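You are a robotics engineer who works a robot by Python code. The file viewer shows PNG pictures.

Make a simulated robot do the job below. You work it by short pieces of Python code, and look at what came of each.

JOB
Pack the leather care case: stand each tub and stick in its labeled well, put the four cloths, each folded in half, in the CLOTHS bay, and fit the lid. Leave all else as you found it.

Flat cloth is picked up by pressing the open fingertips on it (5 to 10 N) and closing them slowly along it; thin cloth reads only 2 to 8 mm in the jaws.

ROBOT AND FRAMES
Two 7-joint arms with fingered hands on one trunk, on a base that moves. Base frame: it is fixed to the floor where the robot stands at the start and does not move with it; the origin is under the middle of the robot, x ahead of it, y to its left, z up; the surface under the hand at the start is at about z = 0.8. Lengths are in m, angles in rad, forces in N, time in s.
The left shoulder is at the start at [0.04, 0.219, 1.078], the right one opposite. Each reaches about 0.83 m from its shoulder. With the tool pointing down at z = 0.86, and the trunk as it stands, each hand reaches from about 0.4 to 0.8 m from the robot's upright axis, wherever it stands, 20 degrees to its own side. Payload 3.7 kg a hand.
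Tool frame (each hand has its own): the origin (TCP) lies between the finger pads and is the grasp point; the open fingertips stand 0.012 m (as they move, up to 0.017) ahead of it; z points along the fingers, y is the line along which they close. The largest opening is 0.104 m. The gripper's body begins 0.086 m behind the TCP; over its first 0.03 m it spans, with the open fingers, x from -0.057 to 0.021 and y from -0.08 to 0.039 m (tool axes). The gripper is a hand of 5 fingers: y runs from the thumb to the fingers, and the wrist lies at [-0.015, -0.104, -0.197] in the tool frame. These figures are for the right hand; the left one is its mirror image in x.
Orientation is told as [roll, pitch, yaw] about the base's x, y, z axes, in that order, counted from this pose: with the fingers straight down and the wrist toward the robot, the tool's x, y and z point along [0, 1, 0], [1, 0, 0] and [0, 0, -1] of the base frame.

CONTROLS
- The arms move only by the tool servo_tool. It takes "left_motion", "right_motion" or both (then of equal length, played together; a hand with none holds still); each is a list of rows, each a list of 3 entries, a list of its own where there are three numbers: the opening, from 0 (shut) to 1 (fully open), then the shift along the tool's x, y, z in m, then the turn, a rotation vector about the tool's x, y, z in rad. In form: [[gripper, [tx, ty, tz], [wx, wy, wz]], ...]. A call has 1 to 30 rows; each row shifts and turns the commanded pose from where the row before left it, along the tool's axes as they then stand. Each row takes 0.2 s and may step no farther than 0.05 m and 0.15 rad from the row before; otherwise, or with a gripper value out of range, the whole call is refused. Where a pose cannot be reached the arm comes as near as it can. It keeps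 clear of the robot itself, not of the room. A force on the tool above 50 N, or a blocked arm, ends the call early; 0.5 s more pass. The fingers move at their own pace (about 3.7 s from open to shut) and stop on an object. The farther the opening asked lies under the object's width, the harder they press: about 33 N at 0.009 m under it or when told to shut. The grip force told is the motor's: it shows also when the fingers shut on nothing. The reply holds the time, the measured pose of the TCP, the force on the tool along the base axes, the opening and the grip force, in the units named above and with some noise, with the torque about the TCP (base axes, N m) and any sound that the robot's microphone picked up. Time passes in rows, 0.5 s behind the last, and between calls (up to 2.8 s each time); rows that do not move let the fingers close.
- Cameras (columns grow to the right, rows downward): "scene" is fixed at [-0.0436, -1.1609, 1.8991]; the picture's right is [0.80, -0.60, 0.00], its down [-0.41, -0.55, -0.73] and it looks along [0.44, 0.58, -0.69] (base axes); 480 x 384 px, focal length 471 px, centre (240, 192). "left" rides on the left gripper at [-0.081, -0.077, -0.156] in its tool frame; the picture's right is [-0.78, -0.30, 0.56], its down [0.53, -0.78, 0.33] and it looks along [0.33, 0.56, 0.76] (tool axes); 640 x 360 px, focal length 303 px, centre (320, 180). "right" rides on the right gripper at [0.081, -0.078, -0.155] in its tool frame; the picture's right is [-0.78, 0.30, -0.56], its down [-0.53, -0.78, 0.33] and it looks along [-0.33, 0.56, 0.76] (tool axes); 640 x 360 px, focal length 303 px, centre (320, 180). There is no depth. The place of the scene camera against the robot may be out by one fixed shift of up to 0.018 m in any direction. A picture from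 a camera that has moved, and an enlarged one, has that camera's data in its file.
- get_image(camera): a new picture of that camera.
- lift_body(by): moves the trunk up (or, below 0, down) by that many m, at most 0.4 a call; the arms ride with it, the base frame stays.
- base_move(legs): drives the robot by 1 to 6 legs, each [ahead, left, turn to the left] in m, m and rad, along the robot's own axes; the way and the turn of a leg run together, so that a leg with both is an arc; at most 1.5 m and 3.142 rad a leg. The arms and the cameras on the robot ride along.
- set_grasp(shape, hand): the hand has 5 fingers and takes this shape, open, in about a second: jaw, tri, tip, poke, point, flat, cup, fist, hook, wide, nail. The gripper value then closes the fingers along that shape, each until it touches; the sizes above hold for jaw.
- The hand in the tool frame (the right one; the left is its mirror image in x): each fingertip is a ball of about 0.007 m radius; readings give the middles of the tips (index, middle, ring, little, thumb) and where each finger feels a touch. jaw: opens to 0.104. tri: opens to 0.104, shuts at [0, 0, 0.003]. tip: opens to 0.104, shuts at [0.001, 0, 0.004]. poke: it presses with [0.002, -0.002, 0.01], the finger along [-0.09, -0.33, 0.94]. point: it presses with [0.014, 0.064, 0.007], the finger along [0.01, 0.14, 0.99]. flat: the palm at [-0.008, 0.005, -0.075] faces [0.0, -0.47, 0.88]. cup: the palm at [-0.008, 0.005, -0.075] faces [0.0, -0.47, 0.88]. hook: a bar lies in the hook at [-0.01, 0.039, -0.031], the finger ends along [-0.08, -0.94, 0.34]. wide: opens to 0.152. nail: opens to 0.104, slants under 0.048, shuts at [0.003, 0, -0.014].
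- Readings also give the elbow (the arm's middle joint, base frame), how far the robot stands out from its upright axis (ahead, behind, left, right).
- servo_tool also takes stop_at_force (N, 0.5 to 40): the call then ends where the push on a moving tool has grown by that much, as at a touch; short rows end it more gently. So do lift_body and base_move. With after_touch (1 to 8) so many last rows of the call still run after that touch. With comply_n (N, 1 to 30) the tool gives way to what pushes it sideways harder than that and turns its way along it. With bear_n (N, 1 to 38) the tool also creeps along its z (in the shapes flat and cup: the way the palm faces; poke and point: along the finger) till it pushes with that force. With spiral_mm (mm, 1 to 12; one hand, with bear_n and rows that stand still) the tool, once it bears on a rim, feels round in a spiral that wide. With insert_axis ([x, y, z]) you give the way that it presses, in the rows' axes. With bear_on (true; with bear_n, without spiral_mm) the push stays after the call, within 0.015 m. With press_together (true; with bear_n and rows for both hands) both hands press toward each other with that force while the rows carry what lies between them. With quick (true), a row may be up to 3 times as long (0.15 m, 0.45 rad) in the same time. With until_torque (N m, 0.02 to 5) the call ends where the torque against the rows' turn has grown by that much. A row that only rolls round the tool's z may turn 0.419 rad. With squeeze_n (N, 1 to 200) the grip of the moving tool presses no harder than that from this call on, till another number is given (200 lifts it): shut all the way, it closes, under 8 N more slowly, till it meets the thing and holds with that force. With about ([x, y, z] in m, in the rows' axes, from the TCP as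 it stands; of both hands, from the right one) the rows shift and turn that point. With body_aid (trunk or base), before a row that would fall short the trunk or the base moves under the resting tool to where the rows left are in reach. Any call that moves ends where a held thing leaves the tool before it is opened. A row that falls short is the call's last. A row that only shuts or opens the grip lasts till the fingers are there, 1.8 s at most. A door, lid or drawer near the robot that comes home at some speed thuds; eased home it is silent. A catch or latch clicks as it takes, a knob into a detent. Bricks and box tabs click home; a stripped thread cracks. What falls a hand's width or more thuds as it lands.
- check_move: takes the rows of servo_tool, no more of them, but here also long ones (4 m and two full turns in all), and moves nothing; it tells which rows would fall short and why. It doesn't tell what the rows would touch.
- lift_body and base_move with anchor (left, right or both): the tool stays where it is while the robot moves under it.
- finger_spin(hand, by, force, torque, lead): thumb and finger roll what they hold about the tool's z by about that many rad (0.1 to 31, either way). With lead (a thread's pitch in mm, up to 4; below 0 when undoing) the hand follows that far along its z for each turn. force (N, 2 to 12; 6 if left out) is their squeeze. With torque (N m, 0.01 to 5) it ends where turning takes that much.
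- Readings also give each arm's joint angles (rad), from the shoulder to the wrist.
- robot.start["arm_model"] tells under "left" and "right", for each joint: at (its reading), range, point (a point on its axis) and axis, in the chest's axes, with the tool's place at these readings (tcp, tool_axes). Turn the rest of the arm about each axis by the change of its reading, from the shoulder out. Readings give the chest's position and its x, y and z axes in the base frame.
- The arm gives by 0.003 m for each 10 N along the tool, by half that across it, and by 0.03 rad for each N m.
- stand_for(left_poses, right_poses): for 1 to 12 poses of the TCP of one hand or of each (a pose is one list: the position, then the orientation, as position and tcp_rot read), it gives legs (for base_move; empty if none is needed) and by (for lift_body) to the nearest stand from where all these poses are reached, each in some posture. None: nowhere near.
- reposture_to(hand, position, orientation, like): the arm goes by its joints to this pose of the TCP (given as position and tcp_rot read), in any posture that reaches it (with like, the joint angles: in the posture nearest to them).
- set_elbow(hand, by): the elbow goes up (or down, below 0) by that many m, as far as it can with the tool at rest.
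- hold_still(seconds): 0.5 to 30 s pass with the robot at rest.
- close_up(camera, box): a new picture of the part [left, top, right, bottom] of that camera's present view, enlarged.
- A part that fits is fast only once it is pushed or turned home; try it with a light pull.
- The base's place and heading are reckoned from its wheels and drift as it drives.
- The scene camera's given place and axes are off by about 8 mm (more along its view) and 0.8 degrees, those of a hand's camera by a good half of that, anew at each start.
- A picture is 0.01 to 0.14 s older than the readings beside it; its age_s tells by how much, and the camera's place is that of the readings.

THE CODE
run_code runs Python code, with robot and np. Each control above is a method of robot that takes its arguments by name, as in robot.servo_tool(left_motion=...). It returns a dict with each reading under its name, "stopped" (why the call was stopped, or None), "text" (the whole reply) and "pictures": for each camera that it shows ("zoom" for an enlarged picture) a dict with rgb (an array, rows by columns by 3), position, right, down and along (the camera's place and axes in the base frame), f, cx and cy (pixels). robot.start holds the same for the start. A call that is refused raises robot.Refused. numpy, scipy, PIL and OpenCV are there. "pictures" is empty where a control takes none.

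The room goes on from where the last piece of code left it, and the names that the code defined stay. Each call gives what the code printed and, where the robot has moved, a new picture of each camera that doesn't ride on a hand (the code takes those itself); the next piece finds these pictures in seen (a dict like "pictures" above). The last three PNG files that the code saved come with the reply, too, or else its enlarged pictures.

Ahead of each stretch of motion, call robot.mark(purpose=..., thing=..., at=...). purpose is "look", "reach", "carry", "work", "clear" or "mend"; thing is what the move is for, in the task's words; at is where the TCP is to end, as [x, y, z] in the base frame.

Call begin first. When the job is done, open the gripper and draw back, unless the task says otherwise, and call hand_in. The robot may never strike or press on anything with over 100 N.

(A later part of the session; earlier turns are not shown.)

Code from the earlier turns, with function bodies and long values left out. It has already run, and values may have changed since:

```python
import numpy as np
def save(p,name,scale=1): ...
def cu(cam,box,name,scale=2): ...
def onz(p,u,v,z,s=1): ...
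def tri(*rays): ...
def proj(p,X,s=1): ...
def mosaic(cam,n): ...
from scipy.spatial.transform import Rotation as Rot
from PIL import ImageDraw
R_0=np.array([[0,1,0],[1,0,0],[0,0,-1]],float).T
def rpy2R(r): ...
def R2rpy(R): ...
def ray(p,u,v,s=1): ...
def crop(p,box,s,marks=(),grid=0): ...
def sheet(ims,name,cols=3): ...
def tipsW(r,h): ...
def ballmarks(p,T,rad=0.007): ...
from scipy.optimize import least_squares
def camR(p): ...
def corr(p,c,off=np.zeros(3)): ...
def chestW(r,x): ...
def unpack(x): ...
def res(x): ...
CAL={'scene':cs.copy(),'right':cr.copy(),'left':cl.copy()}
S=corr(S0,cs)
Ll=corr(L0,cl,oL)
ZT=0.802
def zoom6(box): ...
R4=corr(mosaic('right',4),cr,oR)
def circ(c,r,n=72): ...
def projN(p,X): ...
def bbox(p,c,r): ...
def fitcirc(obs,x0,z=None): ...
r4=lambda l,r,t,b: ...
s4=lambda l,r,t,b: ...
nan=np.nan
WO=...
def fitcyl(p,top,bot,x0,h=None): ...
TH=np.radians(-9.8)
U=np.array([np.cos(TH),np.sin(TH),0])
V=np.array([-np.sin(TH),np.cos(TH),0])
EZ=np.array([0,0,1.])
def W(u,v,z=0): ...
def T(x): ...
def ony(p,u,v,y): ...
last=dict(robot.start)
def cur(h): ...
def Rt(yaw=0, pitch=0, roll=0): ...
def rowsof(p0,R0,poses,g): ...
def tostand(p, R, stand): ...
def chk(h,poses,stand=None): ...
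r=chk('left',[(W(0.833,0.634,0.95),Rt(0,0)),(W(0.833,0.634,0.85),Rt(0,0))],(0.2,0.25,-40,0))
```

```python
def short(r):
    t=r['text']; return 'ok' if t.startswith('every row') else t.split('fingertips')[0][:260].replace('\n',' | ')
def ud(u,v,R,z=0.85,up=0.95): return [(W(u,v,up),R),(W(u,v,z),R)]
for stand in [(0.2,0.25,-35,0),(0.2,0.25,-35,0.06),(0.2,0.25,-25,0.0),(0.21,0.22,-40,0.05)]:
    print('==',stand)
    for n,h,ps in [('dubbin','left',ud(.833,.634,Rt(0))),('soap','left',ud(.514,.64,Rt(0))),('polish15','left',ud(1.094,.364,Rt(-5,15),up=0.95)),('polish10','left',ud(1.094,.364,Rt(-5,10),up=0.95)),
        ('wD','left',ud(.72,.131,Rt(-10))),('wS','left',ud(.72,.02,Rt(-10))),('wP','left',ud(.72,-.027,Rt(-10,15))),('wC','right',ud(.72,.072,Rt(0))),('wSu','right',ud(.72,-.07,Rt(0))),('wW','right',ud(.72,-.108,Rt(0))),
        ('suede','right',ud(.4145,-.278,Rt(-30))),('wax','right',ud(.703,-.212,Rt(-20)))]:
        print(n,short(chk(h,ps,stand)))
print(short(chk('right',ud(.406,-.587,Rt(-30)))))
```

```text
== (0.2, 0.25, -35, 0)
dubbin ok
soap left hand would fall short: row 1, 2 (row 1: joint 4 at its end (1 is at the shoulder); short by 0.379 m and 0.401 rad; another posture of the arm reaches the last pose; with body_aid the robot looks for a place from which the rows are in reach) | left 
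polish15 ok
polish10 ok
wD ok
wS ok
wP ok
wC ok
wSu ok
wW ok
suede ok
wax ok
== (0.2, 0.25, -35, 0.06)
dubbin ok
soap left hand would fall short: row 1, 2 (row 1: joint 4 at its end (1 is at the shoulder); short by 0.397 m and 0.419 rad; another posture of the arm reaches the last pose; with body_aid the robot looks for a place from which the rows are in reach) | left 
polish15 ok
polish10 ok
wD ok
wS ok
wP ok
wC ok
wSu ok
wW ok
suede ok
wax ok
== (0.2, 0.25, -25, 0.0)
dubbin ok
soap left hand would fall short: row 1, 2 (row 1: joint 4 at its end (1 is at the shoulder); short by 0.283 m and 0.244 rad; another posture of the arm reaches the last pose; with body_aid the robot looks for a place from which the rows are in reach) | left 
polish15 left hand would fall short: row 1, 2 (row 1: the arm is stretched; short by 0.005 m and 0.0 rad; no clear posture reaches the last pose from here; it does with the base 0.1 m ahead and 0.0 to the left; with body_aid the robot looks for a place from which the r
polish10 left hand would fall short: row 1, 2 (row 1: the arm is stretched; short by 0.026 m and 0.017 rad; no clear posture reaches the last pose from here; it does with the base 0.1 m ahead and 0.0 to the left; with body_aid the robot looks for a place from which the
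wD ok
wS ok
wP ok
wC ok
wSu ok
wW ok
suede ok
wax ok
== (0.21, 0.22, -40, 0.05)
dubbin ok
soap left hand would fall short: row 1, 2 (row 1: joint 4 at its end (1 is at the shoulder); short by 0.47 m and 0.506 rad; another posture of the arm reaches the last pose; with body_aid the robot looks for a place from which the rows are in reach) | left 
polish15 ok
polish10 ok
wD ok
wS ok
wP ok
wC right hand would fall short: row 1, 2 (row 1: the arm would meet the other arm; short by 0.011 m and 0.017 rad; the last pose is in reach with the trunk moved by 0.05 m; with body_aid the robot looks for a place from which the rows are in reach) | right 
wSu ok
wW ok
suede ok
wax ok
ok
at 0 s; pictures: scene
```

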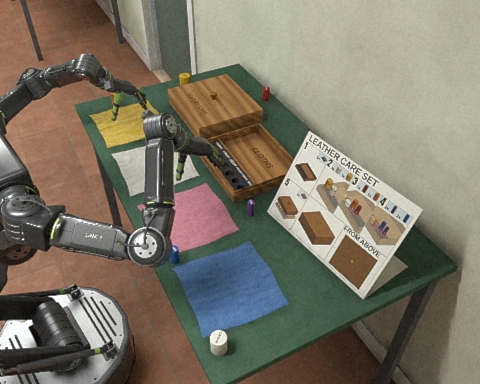

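```python
G={'left':1.0,'right':1.0}
CMD={h:(cur(h)[0],rpy2R([0,0,0])) for h in ('left','right')}
LOG=[]
def upd(r):
    for k,v in r.items():
        if k not in('pictures','text'): last[k]=v
    LOG.append({k:v for k,v in r.items() if k!='pictures'}); return r
def rep(hs=('left','right')):
    for h in hs:
        p,R=cur(h); e=Rot.from_matrix(R@CMD[h][1].T).as_rotvec()
        print(h,'T',T(p),'err',np.round((p-CMD[h][0])*1000,1),np.round(e,3),'F',last[h+'_force'],'w',last[h+'_width'],'ff',last[h+'_finger_force'],'elb',T(last[h+'_elbow']),'q',last[h+'_joint angles'])
    print('t',last['clock'],'stopped',last['stopped'],'base',last['robot x, y, heading'],'chest z',last['chest position'][2])
def dense(p0,R0,wps,blend=0.04,m=400):
    # polyline through the waypoints with rounded corners; returns dense samples and their cost in rows
    Ps=[p0]+[w[0] for w in wps]; Rs=[R0]+[w[1] for w in wps]
    rv=[Rot.from_matrix(R@R0.T).as_rotvec() for R in Rs]
    Q=[np.r_[p,r/3] for p,r in zip(Ps,rv)]
    out=[Q[0]]
    for i in range(1,len(Q)-1):
        a,b,c=Q[i-1],Q[i],Q[i+1]; la,lc=np.linalg.norm(b-a),np.linalg.norm(c-b)
        if la<1e-6 or lc<1e-6: continue
        bl=wps[i-1][2] if len(wps[i-1])>2 else blend
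        s=b+(a-b)*min(bl/la,0.5); e=b+(c-b)*min(bl/lc,0.5)
        out+=[(1-t)**2*s+2*t*(1-t)*b+t*t*e for t in np.linspace(0,1,20)]
    out.append(Q[-1]); out=np.array(out)
    d=np.r_[0,np.cumsum(np.maximum(np.linalg.norm(np.diff(out[:,:3],axis=0),axis=1),np.linalg.norm(np.diff(out[:,3:],axis=0),axis=1)))]
    return out,d
def prof(n,ramp=3):
    w=np.array([min(1,(i+0.7)/ramp,(n-i-0.3)/ramp) for i in range(n)]); return np.cumsum(w)/w.sum()
def plan(moves,step=0.04,n=None,g=None,ramp=3,nmin=2):
    D={h:dense(*CMD[h],w) for h,w in moves.items()}
    if n is None:
        Lmax=max(d[-1] for o,d in D.values()); n=nmin
        while np.diff(np.r_[0,prof(n,ramp)]).max()*Lmax>step: n+=1
    out={}
    for h,(o,d) in D.items():
        s=prof(n,ramp)*d[-1]; q=np.array([np.interp(s,d+np.arange(len(d))*1e-12,o[:,k]) for k in range(6)]).T
        out[h]=[(x[:3],Rot.from_rotvec(x[3:]*3).as_matrix()@CMD[h][1]) for x in q]
    return out
def run(poses,g=None,check=True,quiet=False,**kw):
    g=g or {}; args={}
    for h,ps in poses.items(): args[h+'_motion']=rowsof(*CMD[h],ps,g.get(h,G[h]))
    if check:
        c=robot.check_move(**args)
        if not c['text'].startswith('every row'): print('CHECK:',c['text'][:700]); raise RuntimeError('not reachable')
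    r=upd(robot.servo_tool(**args,**kw))
    for h,ps in poses.items():
        G[h]=args[h+'_motion'][-1][0]
        CMD[h]=ps[-1]
        if r['stopped'] or 'bear_n' in kw or 'comply_n' in kw: CMD[h]=cur(h)
    if not quiet: rep(list(poses))
    return r
def go(moves,g=None,step=0.04,n=None,ramp=3,nmin=2,**kw): return run(plan(moves,step,n,ramp=ramp,nmin=nmin),g,**kw)
def pic(cam,n=2):
    p=mosaic(cam,n) if n>1 else robot.get_image(camera=cam)['pictures'][cam]
    q=corr(p,CAL[cam]); q['raw']={k:v for k,v in p.items() if k!='rgb'}; q['state']=dict(last); q['cam']=cam; return q
def mark(purpose,thing,at): robot.mark(purpose=purpose,thing=thing,at=[float(a) for a in at])
pc=np.array([0.3002,-0.6477,0.848])
mark('reach','CREAM tub',pc)
r=upd(robot.set_grasp(shape='tri',hand='right')); print(r['right_fingertips'],r['right_position'])
r=go({'right':[(pc+[0,0,0.075],Rt(-35))]},g={'right':0.7}); print(r['text'])
p1=pic('right',2); save(p1,'a.png')
```

```text
[[0.0081, 0.0574, 0.0033], [-0.009, 0.0594, 0.0039], [-0.0246, -0.0085, -0.0495], [-0.0359, -0.01, -0.0541], [0.0002, -0.0588, 0.0024]] [0.5006, -0.2671, 1.0352]
right T [ 0.4077 -0.587   0.923 ] err [ 1.6 -0.1 -0. ] [0.001 0.004 0.011] F [-0.1, -0.1, 0.0] w 0.0721 ff 0.0 elb [ 0.0229 -0.5136  1.153 ] q [1.021, 2.046, -1.138, 1.812, -1.773, 0.935, -2.4]
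t 5.0 stopped None base [-0.0007, -0.003, 0.0] chest z 1.0777
clock: 5.0
left_position: [0.5102, 0.1607, 0.9944]
left_tcp_rot: [0.004, 0.003, -0.007]
left_force: [0.2, -0.2, 0.0]
left_torque: [0.03, 0.03, 0.01]
left_width: 0.1037
left_finger_force: 0.1
left_shape: jaw
left_fingertips: [[-0.006, 0.0577, 0.0027], [0.0114, 0.0586, 0.0034], [0.0274, 0.0611, -0.0001], [0.0425, 0.0569, -0.019], [-0.0001, -0.0584, 0.0023]]
left_joint angles: [1.477, 0.717, -1.061, 1.909, 1.059, -1.714, 1.005]
left_elbow: [0.2901, 0.4148, 1.0648]
right_position: [0.3018, -0.6478, 0.923]
right_tcp_rot: [-0.002, 0.004, -0.771]
right_force: [-0.1, -0.1, 0.0]
right_torque: [0.02, -0.03, 0.02]
right_width: 0.0721
right_finger_force: 0.0
right_shape: tri
right_fingertips: [[0.0082, 0.0431, 0.0036], [-0.0091, 0.0427, 0.0034], [-0.025, -0.0073, -0.0552], [-0.0361, -0.0093, -0.0629], [0.0003, -0.0442, 0.0032]]
right_joint angles: [1.021, 2.046, -1.138, 1.812, -1.773, 0.935, -2.4]
right_elbow: [-0.0649, -0.51, 1.153]
right joints allow a turn about the tool's z of: [1.222, -0.349]
trunk travel left (down, up): [-0.315, 0.157]
robot x, y, heading: [-0.0007, -0.003, 0.0]
stands out: [0.59, 0.39, 0.49, 0.71]
chest position: [0.0006, -0.0015, 1.0777]
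chest axes: [[1.0, 0.0, -0.0003], [0.0, 1.0, 0.0014], [0.0003, -0.0014, 1.0]]
at 5 s; pictures: scene, a.png
```

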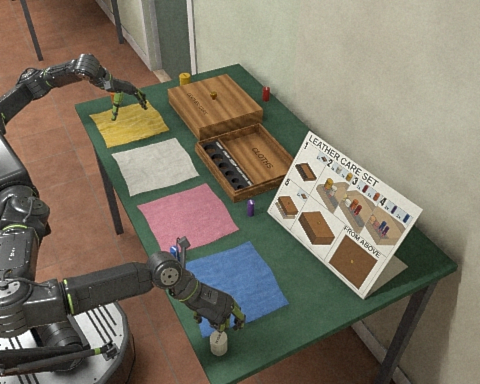

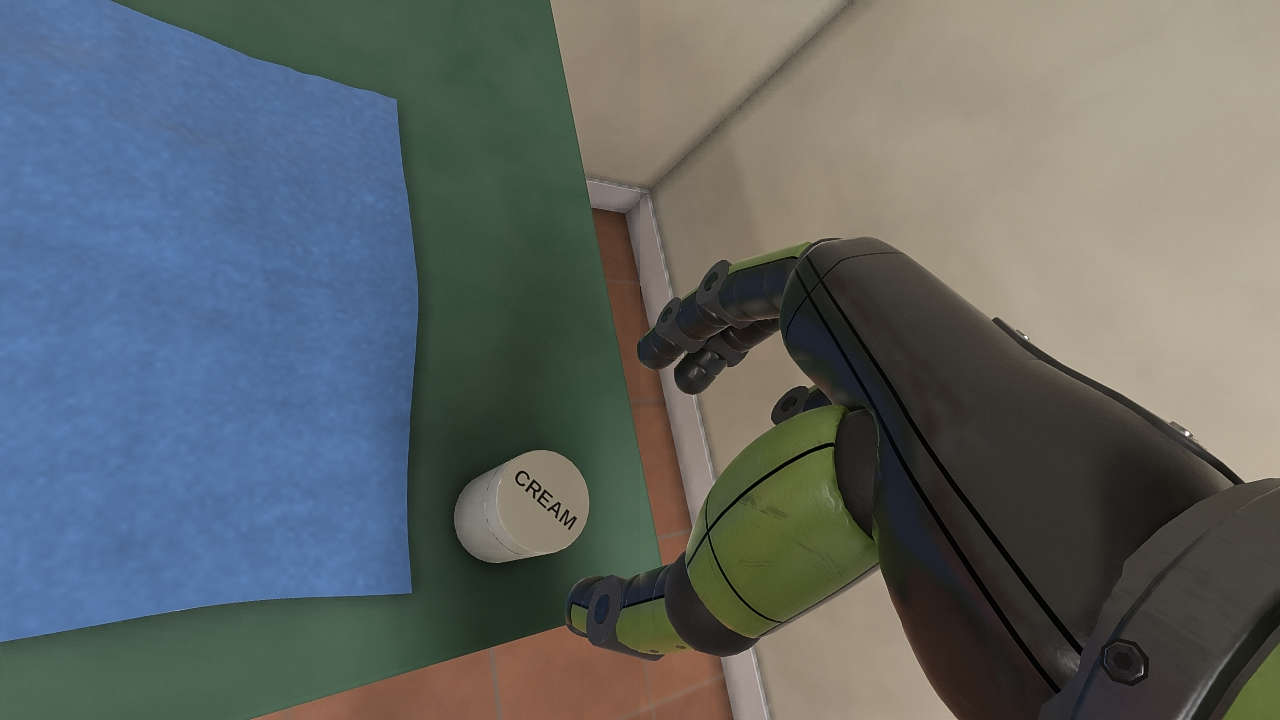

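```python
from scipy.ndimage import map_coordinates, gaussian_filter
from scipy.spatial import ConvexHull
def prep(p,sig=0.9):
    if 'sm' not in p: p['sm']=np.stack([gaussian_filter(np.sqrt(p['rgb'][...,k].astype(np.float32)+4)*12,sig) for k in range(3)],-1)
    return p['sm']
def edgesearch(p,q,nrm,rng,pol=None):
    sm=prep(p); ts=np.arange(-rng,rng+0.01,0.5); tang=np.c_[-nrm[:,1],nrm[:,0]]
    acc=0
    for dt in (-1.5,0,1.5):
        X=q[:,None,:]+nrm[:,None,:]*ts[None,:,None]+tang[:,None,:]*dt
        acc=acc+np.stack([map_coordinates(sm[...,k],[X[...,1]-0.5,X[...,0]-0.5],order=1,mode='nearest') for k in range(3)],-1)/3
    dv=acc[:,2:]-acc[:,:-2]; gr=np.linalg.norm(dv,axis=-1); ts=ts[1:-1]
    if pol is not None: gr=gr*((dv.sum(-1)*pol)>0)
    sc=gr*np.exp(-0.5*(ts/(rng*0.9))**2); i=np.clip(sc.argmax(1),1,len(ts)-2); a=np.arange(len(q))
    y0,y1,y2=gr[a,i-1],gr[a,i],gr[a,i+1]; off=np.clip(0.5*(y0-y2)/(y0-2*y1+y2-1e-9),-1,1)
    ok=(i>1)&(i<len(ts)-2)&(q[:,0]>3)&(q[:,1]>3)&(q[:,0]<sm.shape[1]-3)&(q[:,1]<sm.shape[0]-3)
    return ts[i]+off*0.5,y1*ok
def cylcurve(p,top,r,h,ax=EZ,n=60,rim=True):
    # silhouette (and front rim of the top) as 3D points with tangents; top = centre of the top face
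    ax=ax/np.linalg.norm(ax); d=np.array(p['position'])-top; e1=d-ax*(d@ax); D=np.linalg.norm(e1); e1/=D; e2=np.cross(ax,e1)
    a0=np.arccos(min(r/D,0.99)); Pn=[];Tn=[]
    def arc(c,A):
        Pn.append(c+r*(np.outer(np.cos(A),e1)+np.outer(np.sin(A),e2))); Tn.append(-np.outer(np.sin(A),e1)+np.outer(np.cos(A),e2))
    arc(top,np.linspace(a0,2*np.pi-a0,n//2)); arc(top-ax*h,np.linspace(-a0,a0,n//2))
    for s in (1,-1):
        b=top+r*(np.cos(a0)*e1+s*np.sin(a0)*e2); k=np.linspace(0.05,0.95,n//4); Pn.append(b-np.outer(k*h,ax)); Tn.append(np.tile(ax,(len(k),1)))
    if rim: arc(top,np.linspace(-a0*0.85,a0*0.85,n//3))
    return np.vstack(Pn),np.vstack(Tn)
def fitedges(model,x0,sig,rngs=(10,5,3,2),thr=2.5,masks=None,draw=None,verbose=True,x_prior=None):
    # model(x) -> list of (picture, points, tangents[, polarity])
    x=np.array(x0,float); sig=np.array(sig,float); xp=np.array(x0 if x_prior is None else x_prior,float)
    for rng in rngs:
        obs=[]
        for k,m in enumerate(model(x)):
            p,Pn,Tn=m[:3]; q=projN(p,Pn); t=projN(p,Pn+Tn*1e-4)-q; t/=np.linalg.norm(t,axis=1)[:,None]; nr=np.c_[-t[:,1],t[:,0]]
            dd,s=edgesearch(p,q,nr,rng,m[3] if len(m)>3 else None); ok=s>thr
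            if masks is not None: ok&=~masks(p,q,k)
            obs.append((q+nr*dd[:,None],nr,ok))
        def f(x):
            r=[(((projN(m[0],m[1])-o[0])*o[1]).sum(1))[o[2]] for m,o in zip(model(x),obs)]
            r=np.concatenate(r); c=max(rng/5,0.5); r=np.sign(r)*c*np.sqrt(np.log1p((r/c)**2))
            return np.r_[r*0.6,(x-xp)/sig]
        s=least_squares(f,x,x_scale=sig); x=s.x
    M=model(x); rr=np.concatenate([(((projN(m[0],m[1])-o[0])*o[1]).sum(1))[o[2]] for m,o in zip(M,obs)])
    sd=np.sqrt(np.diag(np.linalg.inv(s.jac.T@s.jac)))
    if verbose: print('fit n',len(rr),'inl',int((abs(rr)<0.8).sum()),'med',round(float(np.median(abs(rr))),2),'x',x,'sd',sd)
    if draw:
        ims=[]; ids=[]
        for m in M:
            if id(m[0]) not in ids: ids.append(id(m[0]))
        for i in ids:
            ms=[m for m in M if id(m[0])==i]; p=ms[0][0]; q=np.vstack([projN(p,m[1]) for m in ms]); H,Wd=p['rgb'].shape[:2]
            q=q[(q[:,0]>0)&(q[:,1]>0)&(q[:,0]<Wd)&(q[:,1]<H)]
            b=[int(max(q[:,0].min()-40,0)),int(max(q[:,1].min()-40,0)),int(min(q[:,0].max()+40,Wd)),int(min(q[:,1].max()+40,H))]
            sc=(1300 if len(ids)==1 else 800)/max(b[2]-b[0],b[3]-b[1]); sc=min(sc,4); im=crop(p,b,sc); d=ImageDraw.Draw(im)
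            for u,v in (q-b[:2])*sc: d.ellipse([u-1,v-1,u+1,v+1],fill=(0,255,255))
            ims.append(im)
        sheet(ims,draw,min(len(ims),2))
    return x
DIM={'dubbin':(0.0238,0.05),'cream':(0.0208,0.05),'soap':(0.0178,0.05),'polish':(0.0153,0.056),'suede':(0.0128,0.056),'wax':(0.011,0.056)}
def findcyl(p,name,xy,rngs=(24,12,6,3,2),draw='a.png',sz=0.002,masks=None):
    r,h=DIM[name]
    return fitedges(lambda x:[(p,*cylcurve(p,np.array([x[0],x[1],x[2]+h]),r,h))],[xy[0],xy[1],ZT],[0.02,0.02,sz],rngs,draw=draw,masks=masks)
xc=findcyl(p1,'cream',pc)
S1=pic('scene',4)
print(onz(p1,397,98,ZT+.002),onz(p1,412,594,ZT+.002),'scene:',[0.526,-0.6602],[0.2826,-0.6015])
crop(S1,(760,470,1200,830),3.3,grid=20).save('b.png')
```

```text
fit n 103 inl 103 med 0.09 x [ 0.3019 -0.6488  0.7999] sd [0.0001 0.0003 0.0008]
[ 0.5278 -0.6607  0.804 ] [ 0.2841 -0.6023  0.804 ] scene: [0.526, -0.6602] [0.2826, -0.6015]
at 5 s; pictures: a.png, b.png
```

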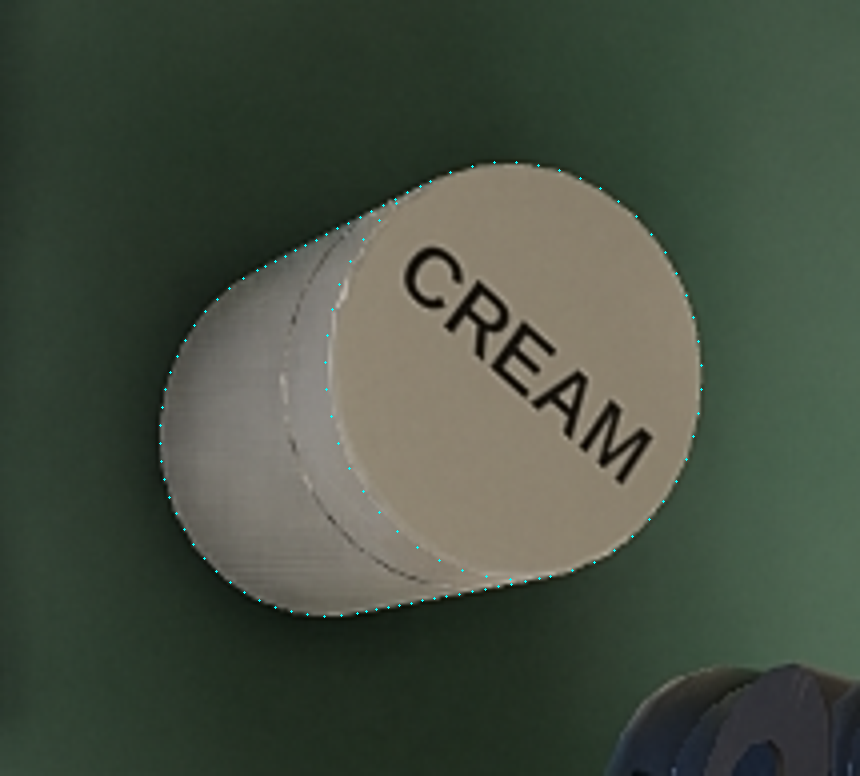

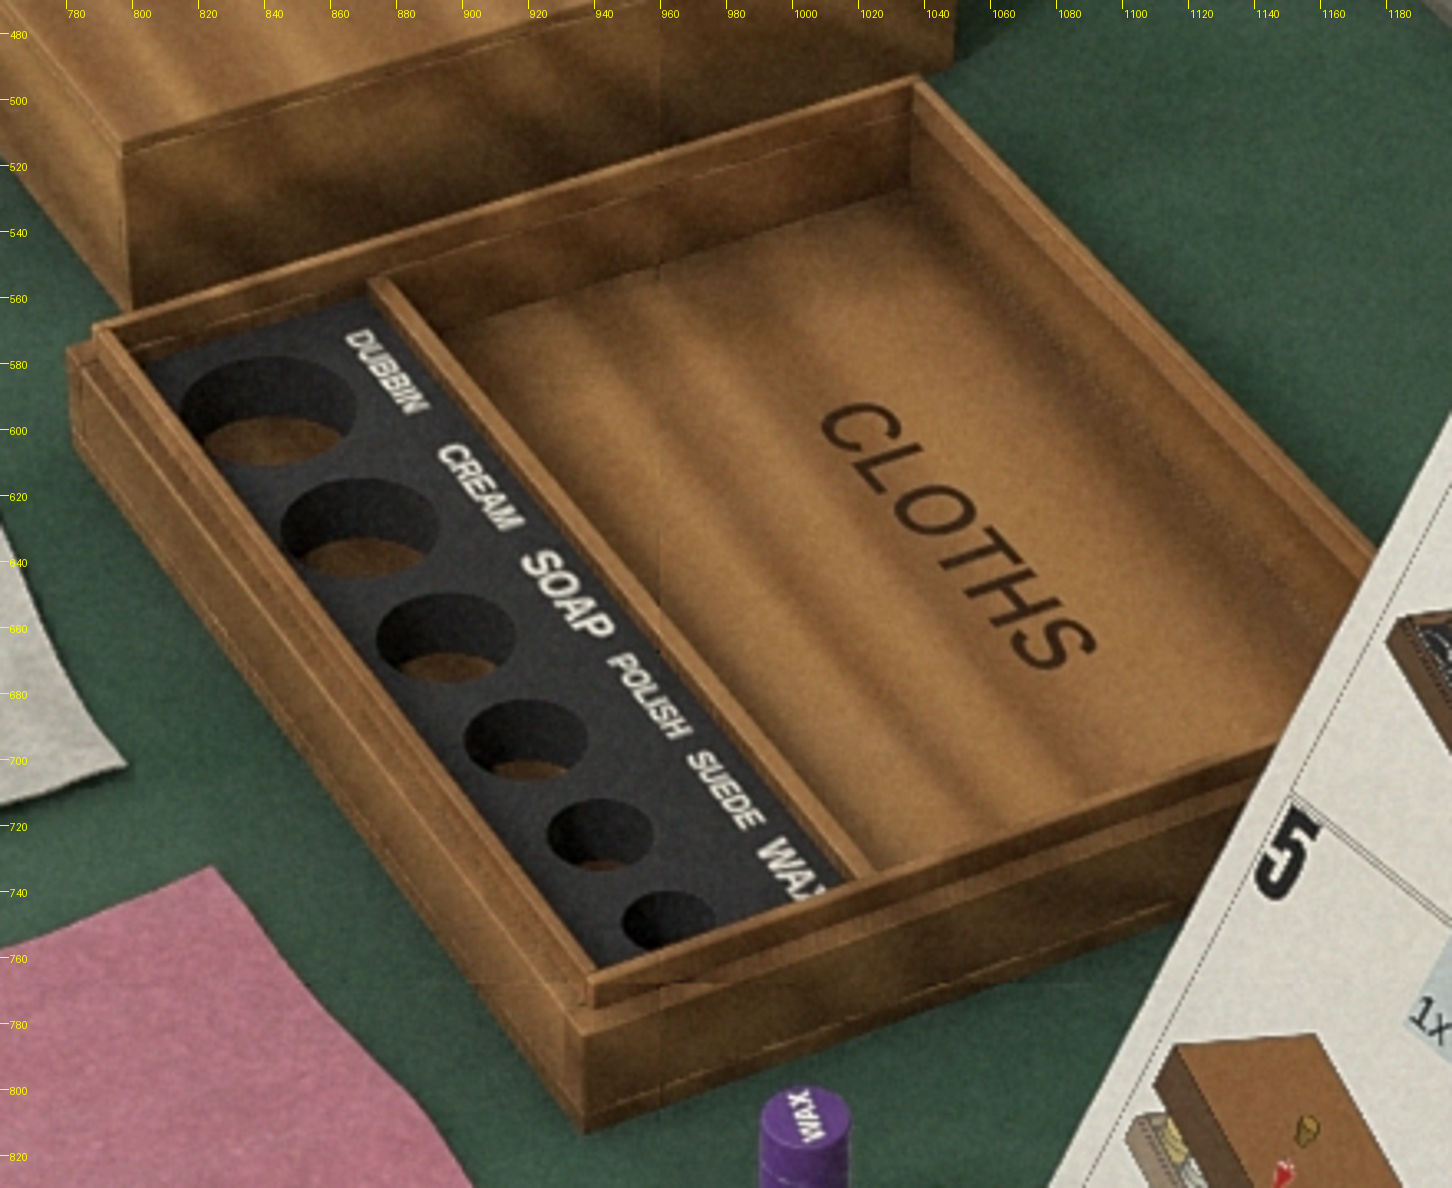

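```python
def sync():
    for h in ('left','right'): CMD[h]=cur(h)
def grab(h,target,R,gopen,squeeze=12,pre=None):
    sync(); ps=plan({h:(pre or [])+[(target,R)]},step=0.025)[h]
    gs=[gopen]*len(ps)+[0,0]; ps=ps+[ps[-1]]*2
    r=run({h:ps},{h:gs},squeeze_n=squeeze); print(last[h+'_fingertips'],[ (k,v) for k,v in r.items() if 'touch' in k or 'feel' in k]); return r
r=grab('right',np.array([0.3017,-0.6485,0.8435]),Rt(-35),0.6); print(r['text'])
p2=pic('right',2); save(p2,'a.png')
```

```text
right T [ 0.409  -0.5872  0.8432] err [ 1.4  0.2 -0.3] [ 0.004 -0.006 -0.002] F [0.1, 0.0, 0.0] w 0.032 ff 9.6 elb [ 0.0377 -0.518   1.1411] q [1.007, 1.988, -1.365, 1.815, -1.962, 0.73, -2.215]
t 8.5 stopped None base [-0.0007, -0.003, 0.0] chest z 1.0779
[[0.0078, 0.0222, 0.0044], [-0.0096, 0.0224, 0.0038], [-0.0253, -0.0071, -0.0618], [-0.0357, -0.0071, -0.067], [-0.0004, -0.0273, 0.0028]] [('right_touch', [[0.0065, 0.017, 0.0032], [-0.0068, 0.0168, 0.0047], None, None, [0.0001, -0.0206, 0.0029]])]
clock: 8.5
left_position: [0.5103, 0.1606, 0.9943]
left_tcp_rot: [0.004, 0.003, -0.007]
left_force: [0.0, 0.1, -0.2]
left_mean force: [0.23, -0.01, 0.04]
left_torque: [-0.01, -0.01, -0.01]
left_width: 0.1037
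left_finger_force: 0.0
left_shape: jaw
left_fingertips: [[-0.006, 0.0577, 0.0027], [0.0114, 0.0586, 0.0034], [0.0274, 0.0611, -0.0001], [0.0425, 0.0569, -0.019], [-0.0001, -0.0584, 0.0023]]
left_joint angles: [1.477, 0.717, -1.061, 1.909, 1.059, -1.714, 1.005]
left_elbow: [0.2901, 0.4148, 1.0648]
right_position: [0.3031, -0.6483, 0.8432]
right_tcp_rot: [0.007, -0.002, -0.784]
right_force: [0.1, 0.0, 0.0]
right_mean force: [0.1, -0.11, 0.12]
right_torque: [0.03, 0.02, 0.01]
right_width: 0.032
right_finger_force: 9.6
right_shape: tri
right_fingertips: [[0.0078, 0.0222, 0.0044], [-0.0096, 0.0224, 0.0038], [-0.0253, -0.0071, -0.0618], [-0.0357, -0.0071, -0.067], [-0.0004, -0.0273, 0.0028]]
right_touch: [[0.0065, 0.017, 0.0032], [-0.0068, 0.0168, 0.0047], -, -, [0.0001, -0.0206, 0.0029]]
right_joint angles: [1.007, 1.988, -1.365, 1.815, -1.962, 0.73, -2.215]
right_elbow: [-0.051, -0.5169, 1.1411]
right joints allow a turn about the tool's z of: [1.745, -0.349]
trunk travel left (down, up): [-0.315, 0.157]
robot x, y, heading: [-0.0007, -0.003, 0.0]
stands out: [0.59, 0.39, 0.49, 0.71]
chest position: [0.0007, -0.0016, 1.0779]
chest axes: [[1.0, 0.0, -0.0005], [0.0, 1.0, 0.0015], [0.0005, -0.0015, 1.0]]
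at 8 s; pictures: scene, a.png
```

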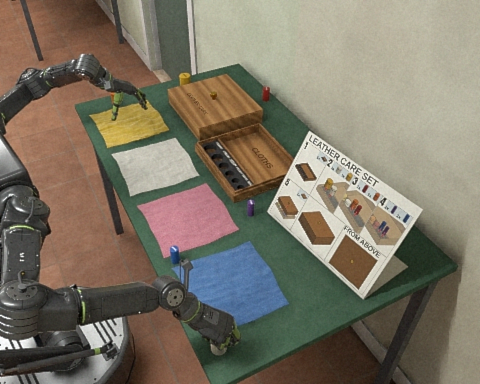

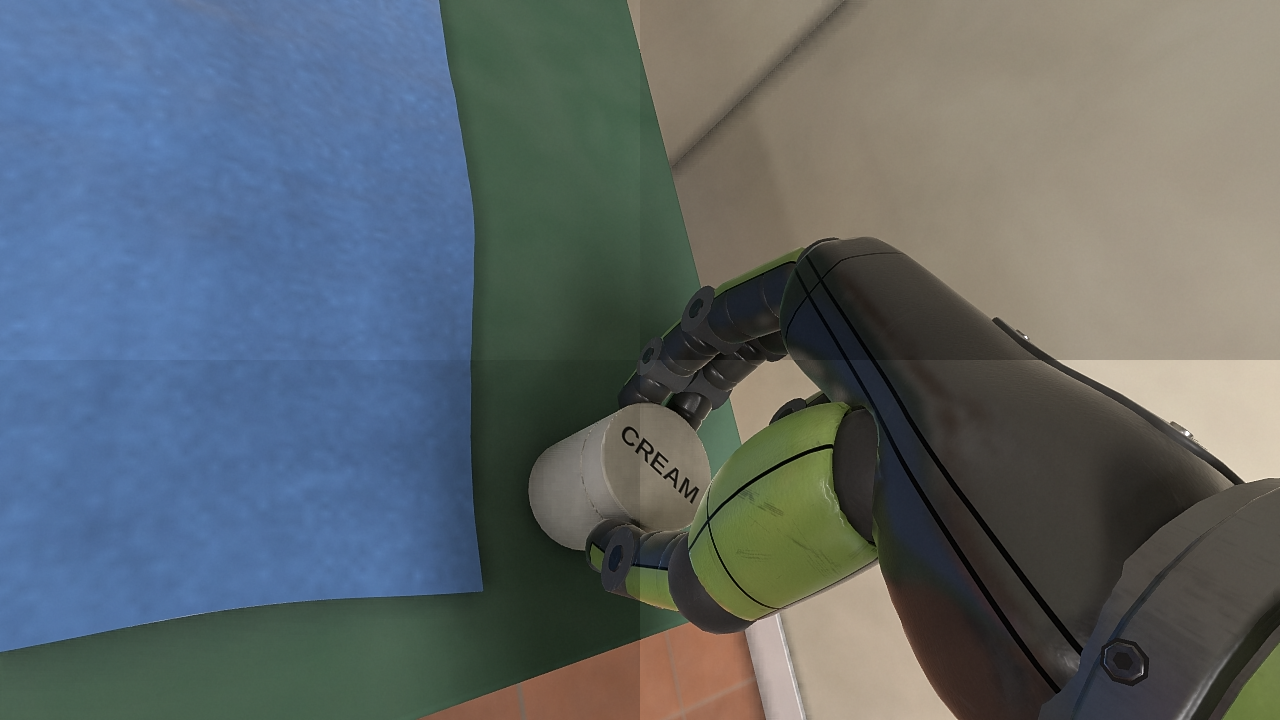

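```python
def seqchk(h,stand,seq):
    r=chk(h,[(W(u,v,z),R) for u,v,z,R in seq],stand); return short(r)
for stand in [(0.2,0.16,-35,0.0),(0.2,0.16,-35,0.08),(0.2,0.2,-30,0.08),(0.21,0.2,-30,0.04),(0.15,0.25,-5,0.0),(0.15,0.2,-10,0.0)]:
    print('==',stand)
    for ys in (0,20,45,70):
        print(ys,seqchk('left',stand,[(.7,.3,.95,Rt(-10)),(.72,.131,.86,Rt(-10)),(.7,.3,.95,Rt(-10)),(.6,.55,.93,Rt(ys/2)),(.514,.64,.93,Rt(ys)),(.514,.64,.844,Rt(ys))]))
    print('polish',seqchk('left',stand,[(1.094,.364,.95,Rt(0,15)),(1.094,.364,.85,Rt(0,15))]))
    print('dubbin',seqchk('left',stand,[(.833,.634,.93,Rt(10)),(.833,.634,.844,Rt(10))]))
    print('wells',seqchk('left',stand,[(.72,.131,.86,Rt(-10)),(.72,.02,.86,Rt(-10)),(.72,-.027,.86,Rt(-10,15))]))
```

```text
== (0.2, 0.16, -35, 0.0)
0 left hand would fall short: row 5, 6 (row 5: joint 2, 6 at its end (1 is at the shoulder); short by 0.115 m and 0.0 rad; another posture of the arm reaches the last pose; with body_aid the robot looks for a place from which the rows are in reach) | left 
20 left hand would fall short: row 5, 6 (row 5: joint 2, 6 at its end (1 is at the shoulder); short by 0.123 m and 0.175 rad; another posture of the arm reaches the last pose; with body_aid the robot looks for a place from which the rows are in reach) | left 
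45 left hand would fall short: row 4, 5, 6 (row 4: joint 4 at its end (1 is at the shoulder); short by 0.18 m and 0.384 rad; another posture of the arm reaches the last pose; with body_aid the robot looks for a place from which the rows are in reach) | left 
70 left hand would fall short: row 4, 5, 6 (row 4: joint 4 at its end (1 is at the shoulder); short by 0.203 m and 0.593 rad; another posture of the arm reaches the last pose; with body_aid the robot looks for a place from which the rows are in reach) | left 
polish ok
dubbin ok
wells ok
== (0.2, 0.16, -35, 0.08)
0 left hand would fall short: row 4, 5, 6 (row 4: joint 4 at its end (1 is at the shoulder); short by 0.203 m and 0.14 rad; another posture of the arm reaches the last pose; with body_aid the robot looks for a place from which the rows are in reach) | left 
20 left hand would fall short: row 4, 5, 6 (row 4: joint 4 at its end (1 is at the shoulder); short by 0.225 m and 0.279 rad; another posture of the arm reaches the last pose; with body_aid the robot looks for a place from which the rows are in reach) | left 
45 left hand would fall short: row 4, 5, 6 (row 4: joint 4 at its end (1 is at the shoulder); short by 0.232 m and 0.489 rad; another posture of the arm reaches the last pose; with body_aid the robot looks for a place from which the rows are in reach) | left 
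70 left hand would fall short: row 4, 5, 6 (row 4: joint 4 at its end (1 is at the shoulder); short by 0.237 m and 0.698 rad; another posture of the arm reaches the last pose; with body_aid the robot looks for a place from which the rows are in reach) | left 
polish ok
dubbin ok
wells ok
== (0.2, 0.2, -30, 0.08)
0 left hand would fall short: row 4, 5, 6 (row 4: joint 4 at its end (1 is at the shoulder); short by 0.199 m and 0.14 rad; another posture of the arm reaches the last pose; with body_aid the robot looks for a place from which the rows are in reach) | left 
20 left hand would fall short: row 4, 5, 6 (row 4: joint 4 at its end (1 is at the shoulder); short by 0.203 m and 0.262 rad; another posture of the arm reaches the last pose; with body_aid the robot looks for a place from which the rows are in reach) | left 
45 left hand would fall short: row 4, 5, 6 (row 4: joint 4 at its end (1 is at the shoulder); short by 0.207 m and 0.436 rad; another posture of the arm reaches the last pose; with body_aid the robot looks for a place from which the rows are in reach) | left 
70 left hand would fall short: row 4, 5, 6 (row 4: joint 4 at its end (1 is at the shoulder); short by 0.21 m and 0.611 rad; another posture of the arm reaches the last pose; with body_aid the robot looks for a place from which the rows are in reach) | left 
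polish ok
dubbin ok
wells ok
== (0.21, 0.2, -30, 0.04)
0 left hand would fall short: row 4, 5, 6 (row 4: joint 4 at its end (1 is at the shoulder); short by 0.225 m and 0.157 rad; another posture of the arm reaches the last pose; with body_aid the robot looks for a place from which the rows are in reach) | left 
20 left hand would fall short: row 4, 5, 6 (row 4: joint 4 at its end (1 is at the shoulder); short by 0.226 m and 0.279 rad; another posture of the arm reaches the last pose; with body_aid the robot looks for a place from which the rows are in reach) | left 
45 left hand would fall short: row 4, 5, 6 (row 4: joint 4 at its end (1 is at the shoulder); short by 0.226 m and 0.471 rad; another posture of the arm reaches the last pose; with body_aid the robot looks for a place from which the rows are in reach) | left 
70 left hand would fall short: row 4, 5, 6 (row 4: joint 4 at its end (1 is at the shoulder); short by 0.23 m and 0.681 rad; the last pose is in reach with the trunk moved by 0.05 m; with body_aid the robot looks for a place from which the rows are in reach) | left
polish ok
dubbin ok
wells ok
== (0.15, 0.25, -5, 0.0)
0 ok
20 ok
45 ok
70 ok
polish left hand would fall short: row 1, 2 (row 1: the arm is stretched; short by 0.146 m and 0.087 rad; no clear posture reaches the last pose from here; it does with the base 0.2 m ahead and 0.0 to the left; with body_aid the robot looks for a place from which the
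dubbin ok
wells left hand would fall short: row 3 (row 3: joint 2 at its end (1 is at the shoulder); short by 0.012 m and 0.07 rad; no clear posture reaches the last pose from here; it does with the base 0.1 m ahead and 0.0 to the left; it does with the tool turned by [-0.017
== (0.15, 0.2, -10, 0.0)
0 ok
20 ok
45 ok
70 ok
polish left hand would fall short: row 1, 2 (row 1: the arm is stretched; short by 0.124 m and 0.087 rad; no clear posture reaches the last pose from here; it does with the base 0.2 m ahead and 0.0 to the left; with body_aid the robot looks for a place from which the
dubbin ok
wells ok
at 8 s; pictures: scene
```

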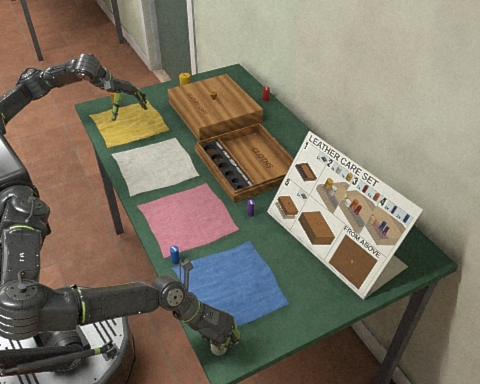

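```python
def legto(u,v,hd):
    # one leg (an arc) from the present stand to (u,v,heading) in the table frame; DRIFT = true minus told
    b=np.array(last['robot x, y, heading']); tgt=W(u,v)[:2]-DRIFT[:2]; dth=TH+np.radians(hd)-DRIFT[2]-b[2]
    c,s=np.cos(b[2]),np.sin(b[2]); d=np.array([[c,s],[-s,c]])@(tgt-b[:2])
    if abs(dth)>1e-4:
        M=np.array([[np.sin(dth),-(1-np.cos(dth))],[1-np.cos(dth),np.sin(dth)]])/dth; d=np.linalg.solve(M,d)
    return [float(d[0]),float(d[1]),float(dth)]
DRIFT=np.zeros(3)
SA=(0.15,0.19,-10,0)
pcw=W(0.720,0.072,0.94); pdb=W(0.833,0.634,0.945)
mark('carry','CREAM tub',W(0.72,0.072,0.86))
upd(robot.set_grasp(shape='tri',hand='left')); G['left']=1.0
sync()
tr=tostand(pcw,Rt(0),SA); tl=tostand(pdb,Rt(10),SA); print(T(tr[0]),T(tl[0]))
p0,R0_=CMD['right']
r=go({'right':[(p0+[0,0,0.10],R0_,0.07),(W(0.52,-0.3,0.95),Rt(-5),0.15),tr],'left':[(W(0.5,0.45,0.98),Rt(20),0.1),tl]},g={'left':0.72},step=0.045)
print(legto(*SA[:3]))
```

```text
[0.5761 0.079  0.94  ] [0.492 0.646 0.945]
right T [0.5771 0.0783 0.9375] err [ 0.9 -0.9 -2.5] [-0.003 -0.001 -0.004] F [-0.1, 0.0, -0.7] w 0.0323 ff 12.1 elb [ 0.3898 -0.2291  1.0271] q [1.379, 0.29, -1.098, 1.51, -2.316, 1.56, -2.286]
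left T [0.4915 0.6464 0.9449] err [-0.5  0.4 -0.1] [-0.001  0.003 -0.003] F [0.0, 0.1, 0.2] w 0.0745 ff 0.0 elb [0.1265 0.5141 1.057 ] q [1.386, 1.045, -0.963, 1.033, 1.093, -1.272, 0.248]
t 14.6 stopped None base [-0.0007, -0.003, 0.0] chest z 1.0765
[0.1505901559986658, 0.19430258115103768, -0.3455751918948773]
at 15 s; pictures: scene
```

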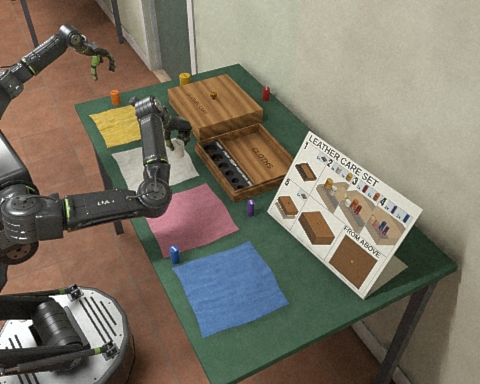

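```python
S2=pic('scene',4); pL2=pic('left',2); pR2=pic('right',3)
xs=findcyl(S2,'soap',[0.6159,0.5431],rngs=(8,4,2),draw='a.png',sz=0.001); print(T(xs))
save(pL2,'b.png'); save(pR2,'c.png',0.8)
```

```text
fit n 95 inl 88 med 0.16 x [0.6163 0.5431 0.802 ] sd [0.0007 0.0017 0.001 ]
[0.5149 0.6401 0.802 ]
at 15 s; pictures: a.png, b.png, c.png
```

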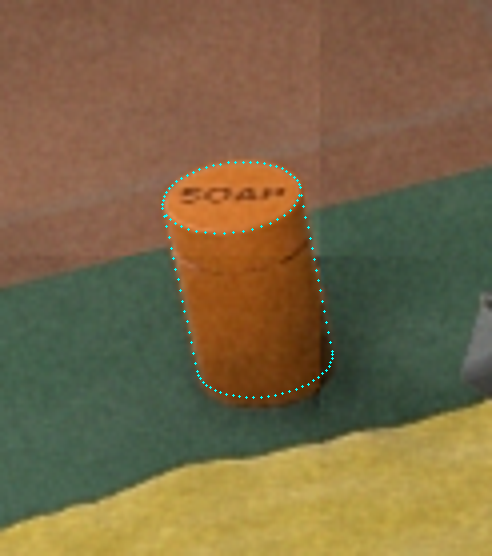

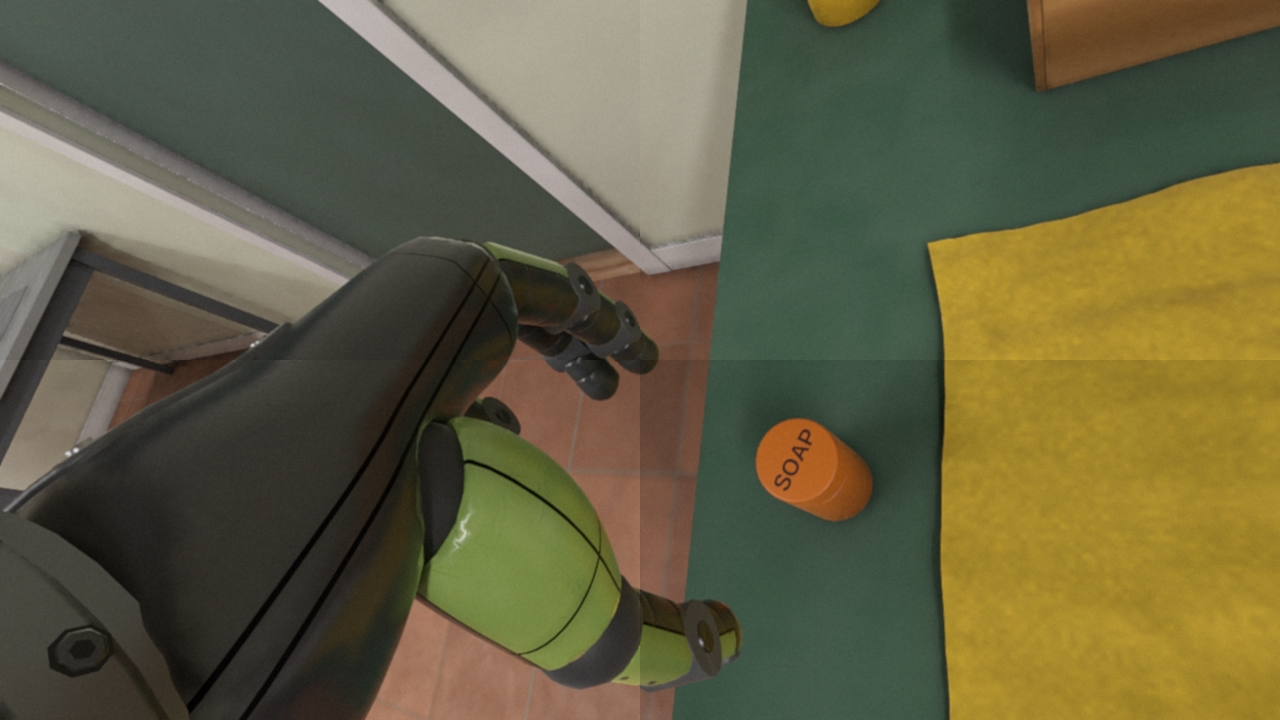

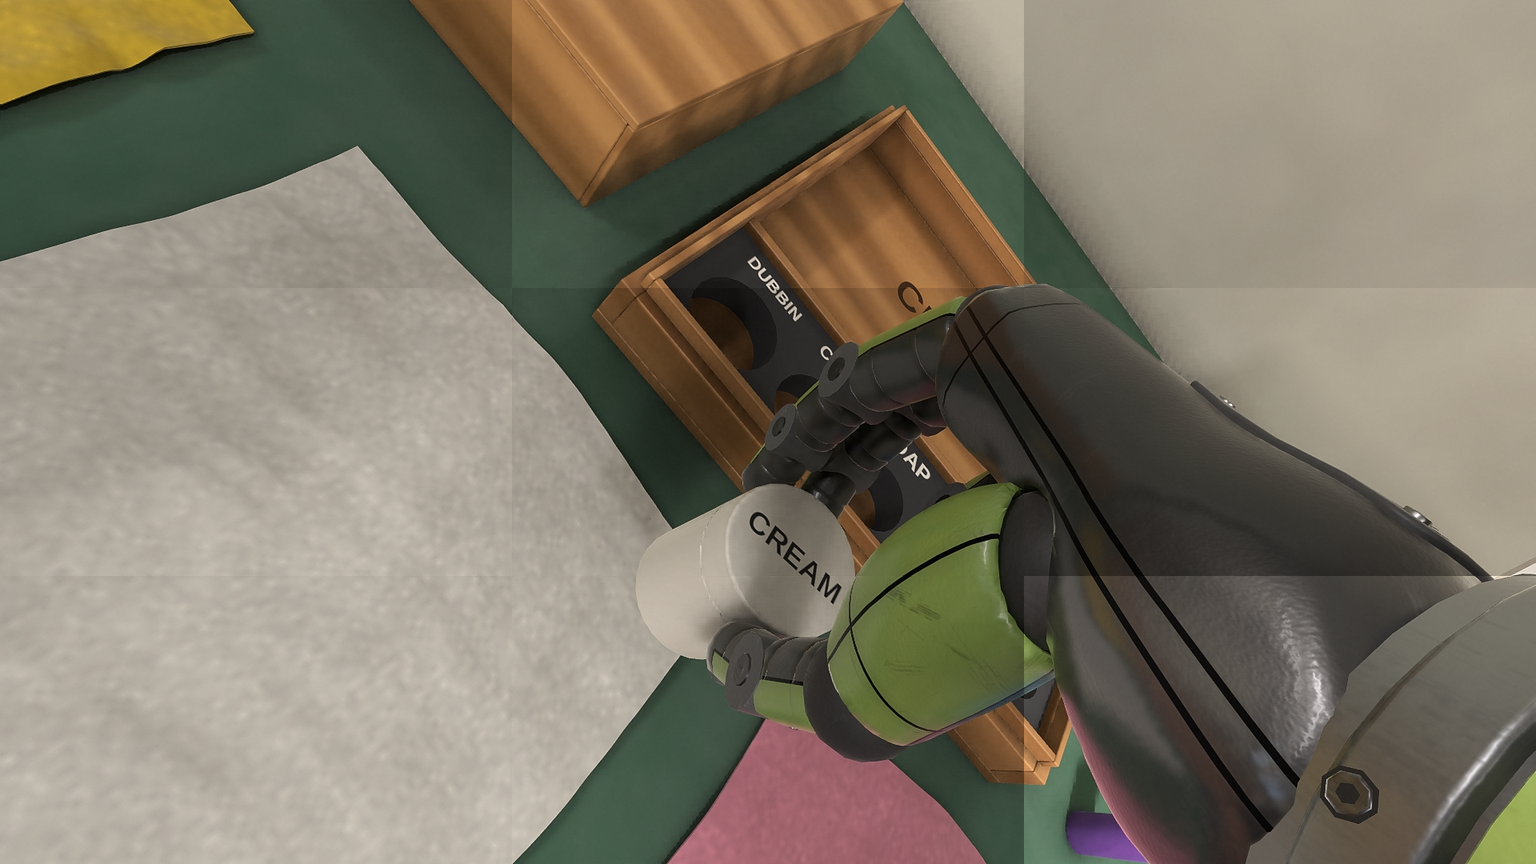

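```python
x=fitedges(lambda x:[(S2,*cylcurve(S2,np.array([x[0],x[1],ZT+x[2]]),x[3],x[2]))],[0.6163,0.5431,0.054,0.0178],[.02,.02,.01,.003],(4,2,2)); 
DIM['soap']=(x[3],x[2]); print(findcyl(pL2,'soap',x[:2],draw=None))
WN=['dubbin','cream','soap','polish','suede','wax']
CM=dict(Ao=0.1415,Bo=0.160,hs=0.029,Al=0.1335,Bl=0.152,hl=0.043,t=0.004,hi=0.028,aw=-0.097,adiv=-0.055,
        **{'b'+n:b for n,b in zip(WN,[0.113,0.054,0.0015,-0.046,-0.0885,-0.126])},**{'r'+n:b for n,b in zip(WN,[0.025,0.0221,0.0191,0.0165,0.0142,0.0122])})
def cframe(c): # c = x,y,z,yaw
    Rm=Rot.from_euler('z',c[3]).as_matrix(); return lambda P:np.array(c[:3])+np.atleast_2d(P)@Rm.T, Rm
def corner(m,k,sa,sb):
    A,B,h={'bot':(m['Ao'],m['Bo'],0),'sh':(m['Ao'],m['Bo'],m['hs']),'lip':(m['Al'],m['Bl'],m['hl'])}[k]; return [sa*A,sb*B,h]
s1=lambda u,v:(u/3.3+760,v/3.3+470); q2=lambda u,v:(u/0.8,v/0.8); q4=lambda u,v:(u/1.5+200,v/1.5)
CO=[(S1,'sh',-1,1,s1(67,349)),(S1,'bot',-1,1,s1(74,445)),(S1,'lip',-1,1,s1(94,325)),(S1,'lip',1,1,s1(918,73)),(S1,'bot',-1,-1,s1(586,1134)),(S1,'sh',-1,-1,s1(583,1035)),(S1,'lip',-1,-1,s1(592,984)),
(pR2,'bot',-1,1,q2(591,317)),(pR2,'sh',-1,1,q2(624,281)),(pR2,'lip',-1,1,q2(647,274)),(pR2,'lip',1,1,q2(905,106)),(pR2,'sh',1,1,q2(893,105)),(pR2,'bot',-1,-1,q2(992,783)),(pR2,'sh',-1,-1,q2(1044,784)),(pR2,'lip',-1,-1,q2(1060,766)),
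(R4,'bot',-1,-1,q4(1233,1043)),(R4,'lip',-1,-1,q4(1296,953)),(R4,'lip',1,-1,q4(1750,405)),(R4,'sh',1,-1,q4(1752,431)),(Ll,'bot',-1,1,(846,211))]
ks=['Ao','Bo','hs','Al','Bl','hl']
def f(x):
    m=dict(CM); m.update(zip(ks,x[3:9])); F,_=cframe([x[0],x[1],ZT,x[2]]); r=[x[9:12]/0.002,x[12:15]/0.002]
    for p,k,sa,sb,uv in CO:
        off=x[9:12] if p is pR2 else x[12:15] if p is R4 else 0
        r.append((projN(p,F(corner(m,k,sa,sb))+off)[0]-uv)/(1 if p is S1 else 2))
    return np.concatenate(r)
c0=W(0.817,0.018); s=least_squares(f,np.r_[c0[:2],TH,[CM[k] for k in ks],np.zeros(6)],loss='soft_l1'); print(s.x,np.round(s.fun,1),T([*s.x[:2],0]),np.degrees(s.x[2]))
CM.update(zip(ks,s.x[3:9])); CASE=np.array([s.x[0],s.x[1],ZT,s.x[2]])
```

```text
fit n 110 inl 110 med 0.17 x [0.6146 0.5383 0.053  0.0176] sd [0.0004 0.0009 0.0007 0.0003]
fit n 109 inl 106 med 0.22 x [0.6182 0.5386 0.8043] sd [0.0003 0.0003 0.001 ]
[0.6182 0.5386 0.8043]
[ 0.8092 -0.1217 -0.1686  0.1391  0.1584  0.0336  0.1335  0.1526  0.0433  0.0014  0.0026  0.0001 -0.0015  0.0005 -0.0005] [ 0.7  1.3  0.  -0.8  0.2 -0.2 -0.3  0.  -0.2 -0.5 -1.1  0.5  0.1 -0.3 -0.3 -0.9  0.4 -0.1  0.3  0.2  1.2 -0.9 -1.5 -0.   0.8  0.6 -0.  -0.5  0.   0.3 -0.3
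 -0.5  0.7  0.4 -1.   0.8 -0.7  0.6  1.  -2.8  0.2  0.5 -0.2  0.   0.2 -0.6] [0.8181 0.0178 0.    ] -9.659967130110747
at 15 s; pictures: none, as the robot has not moved
```

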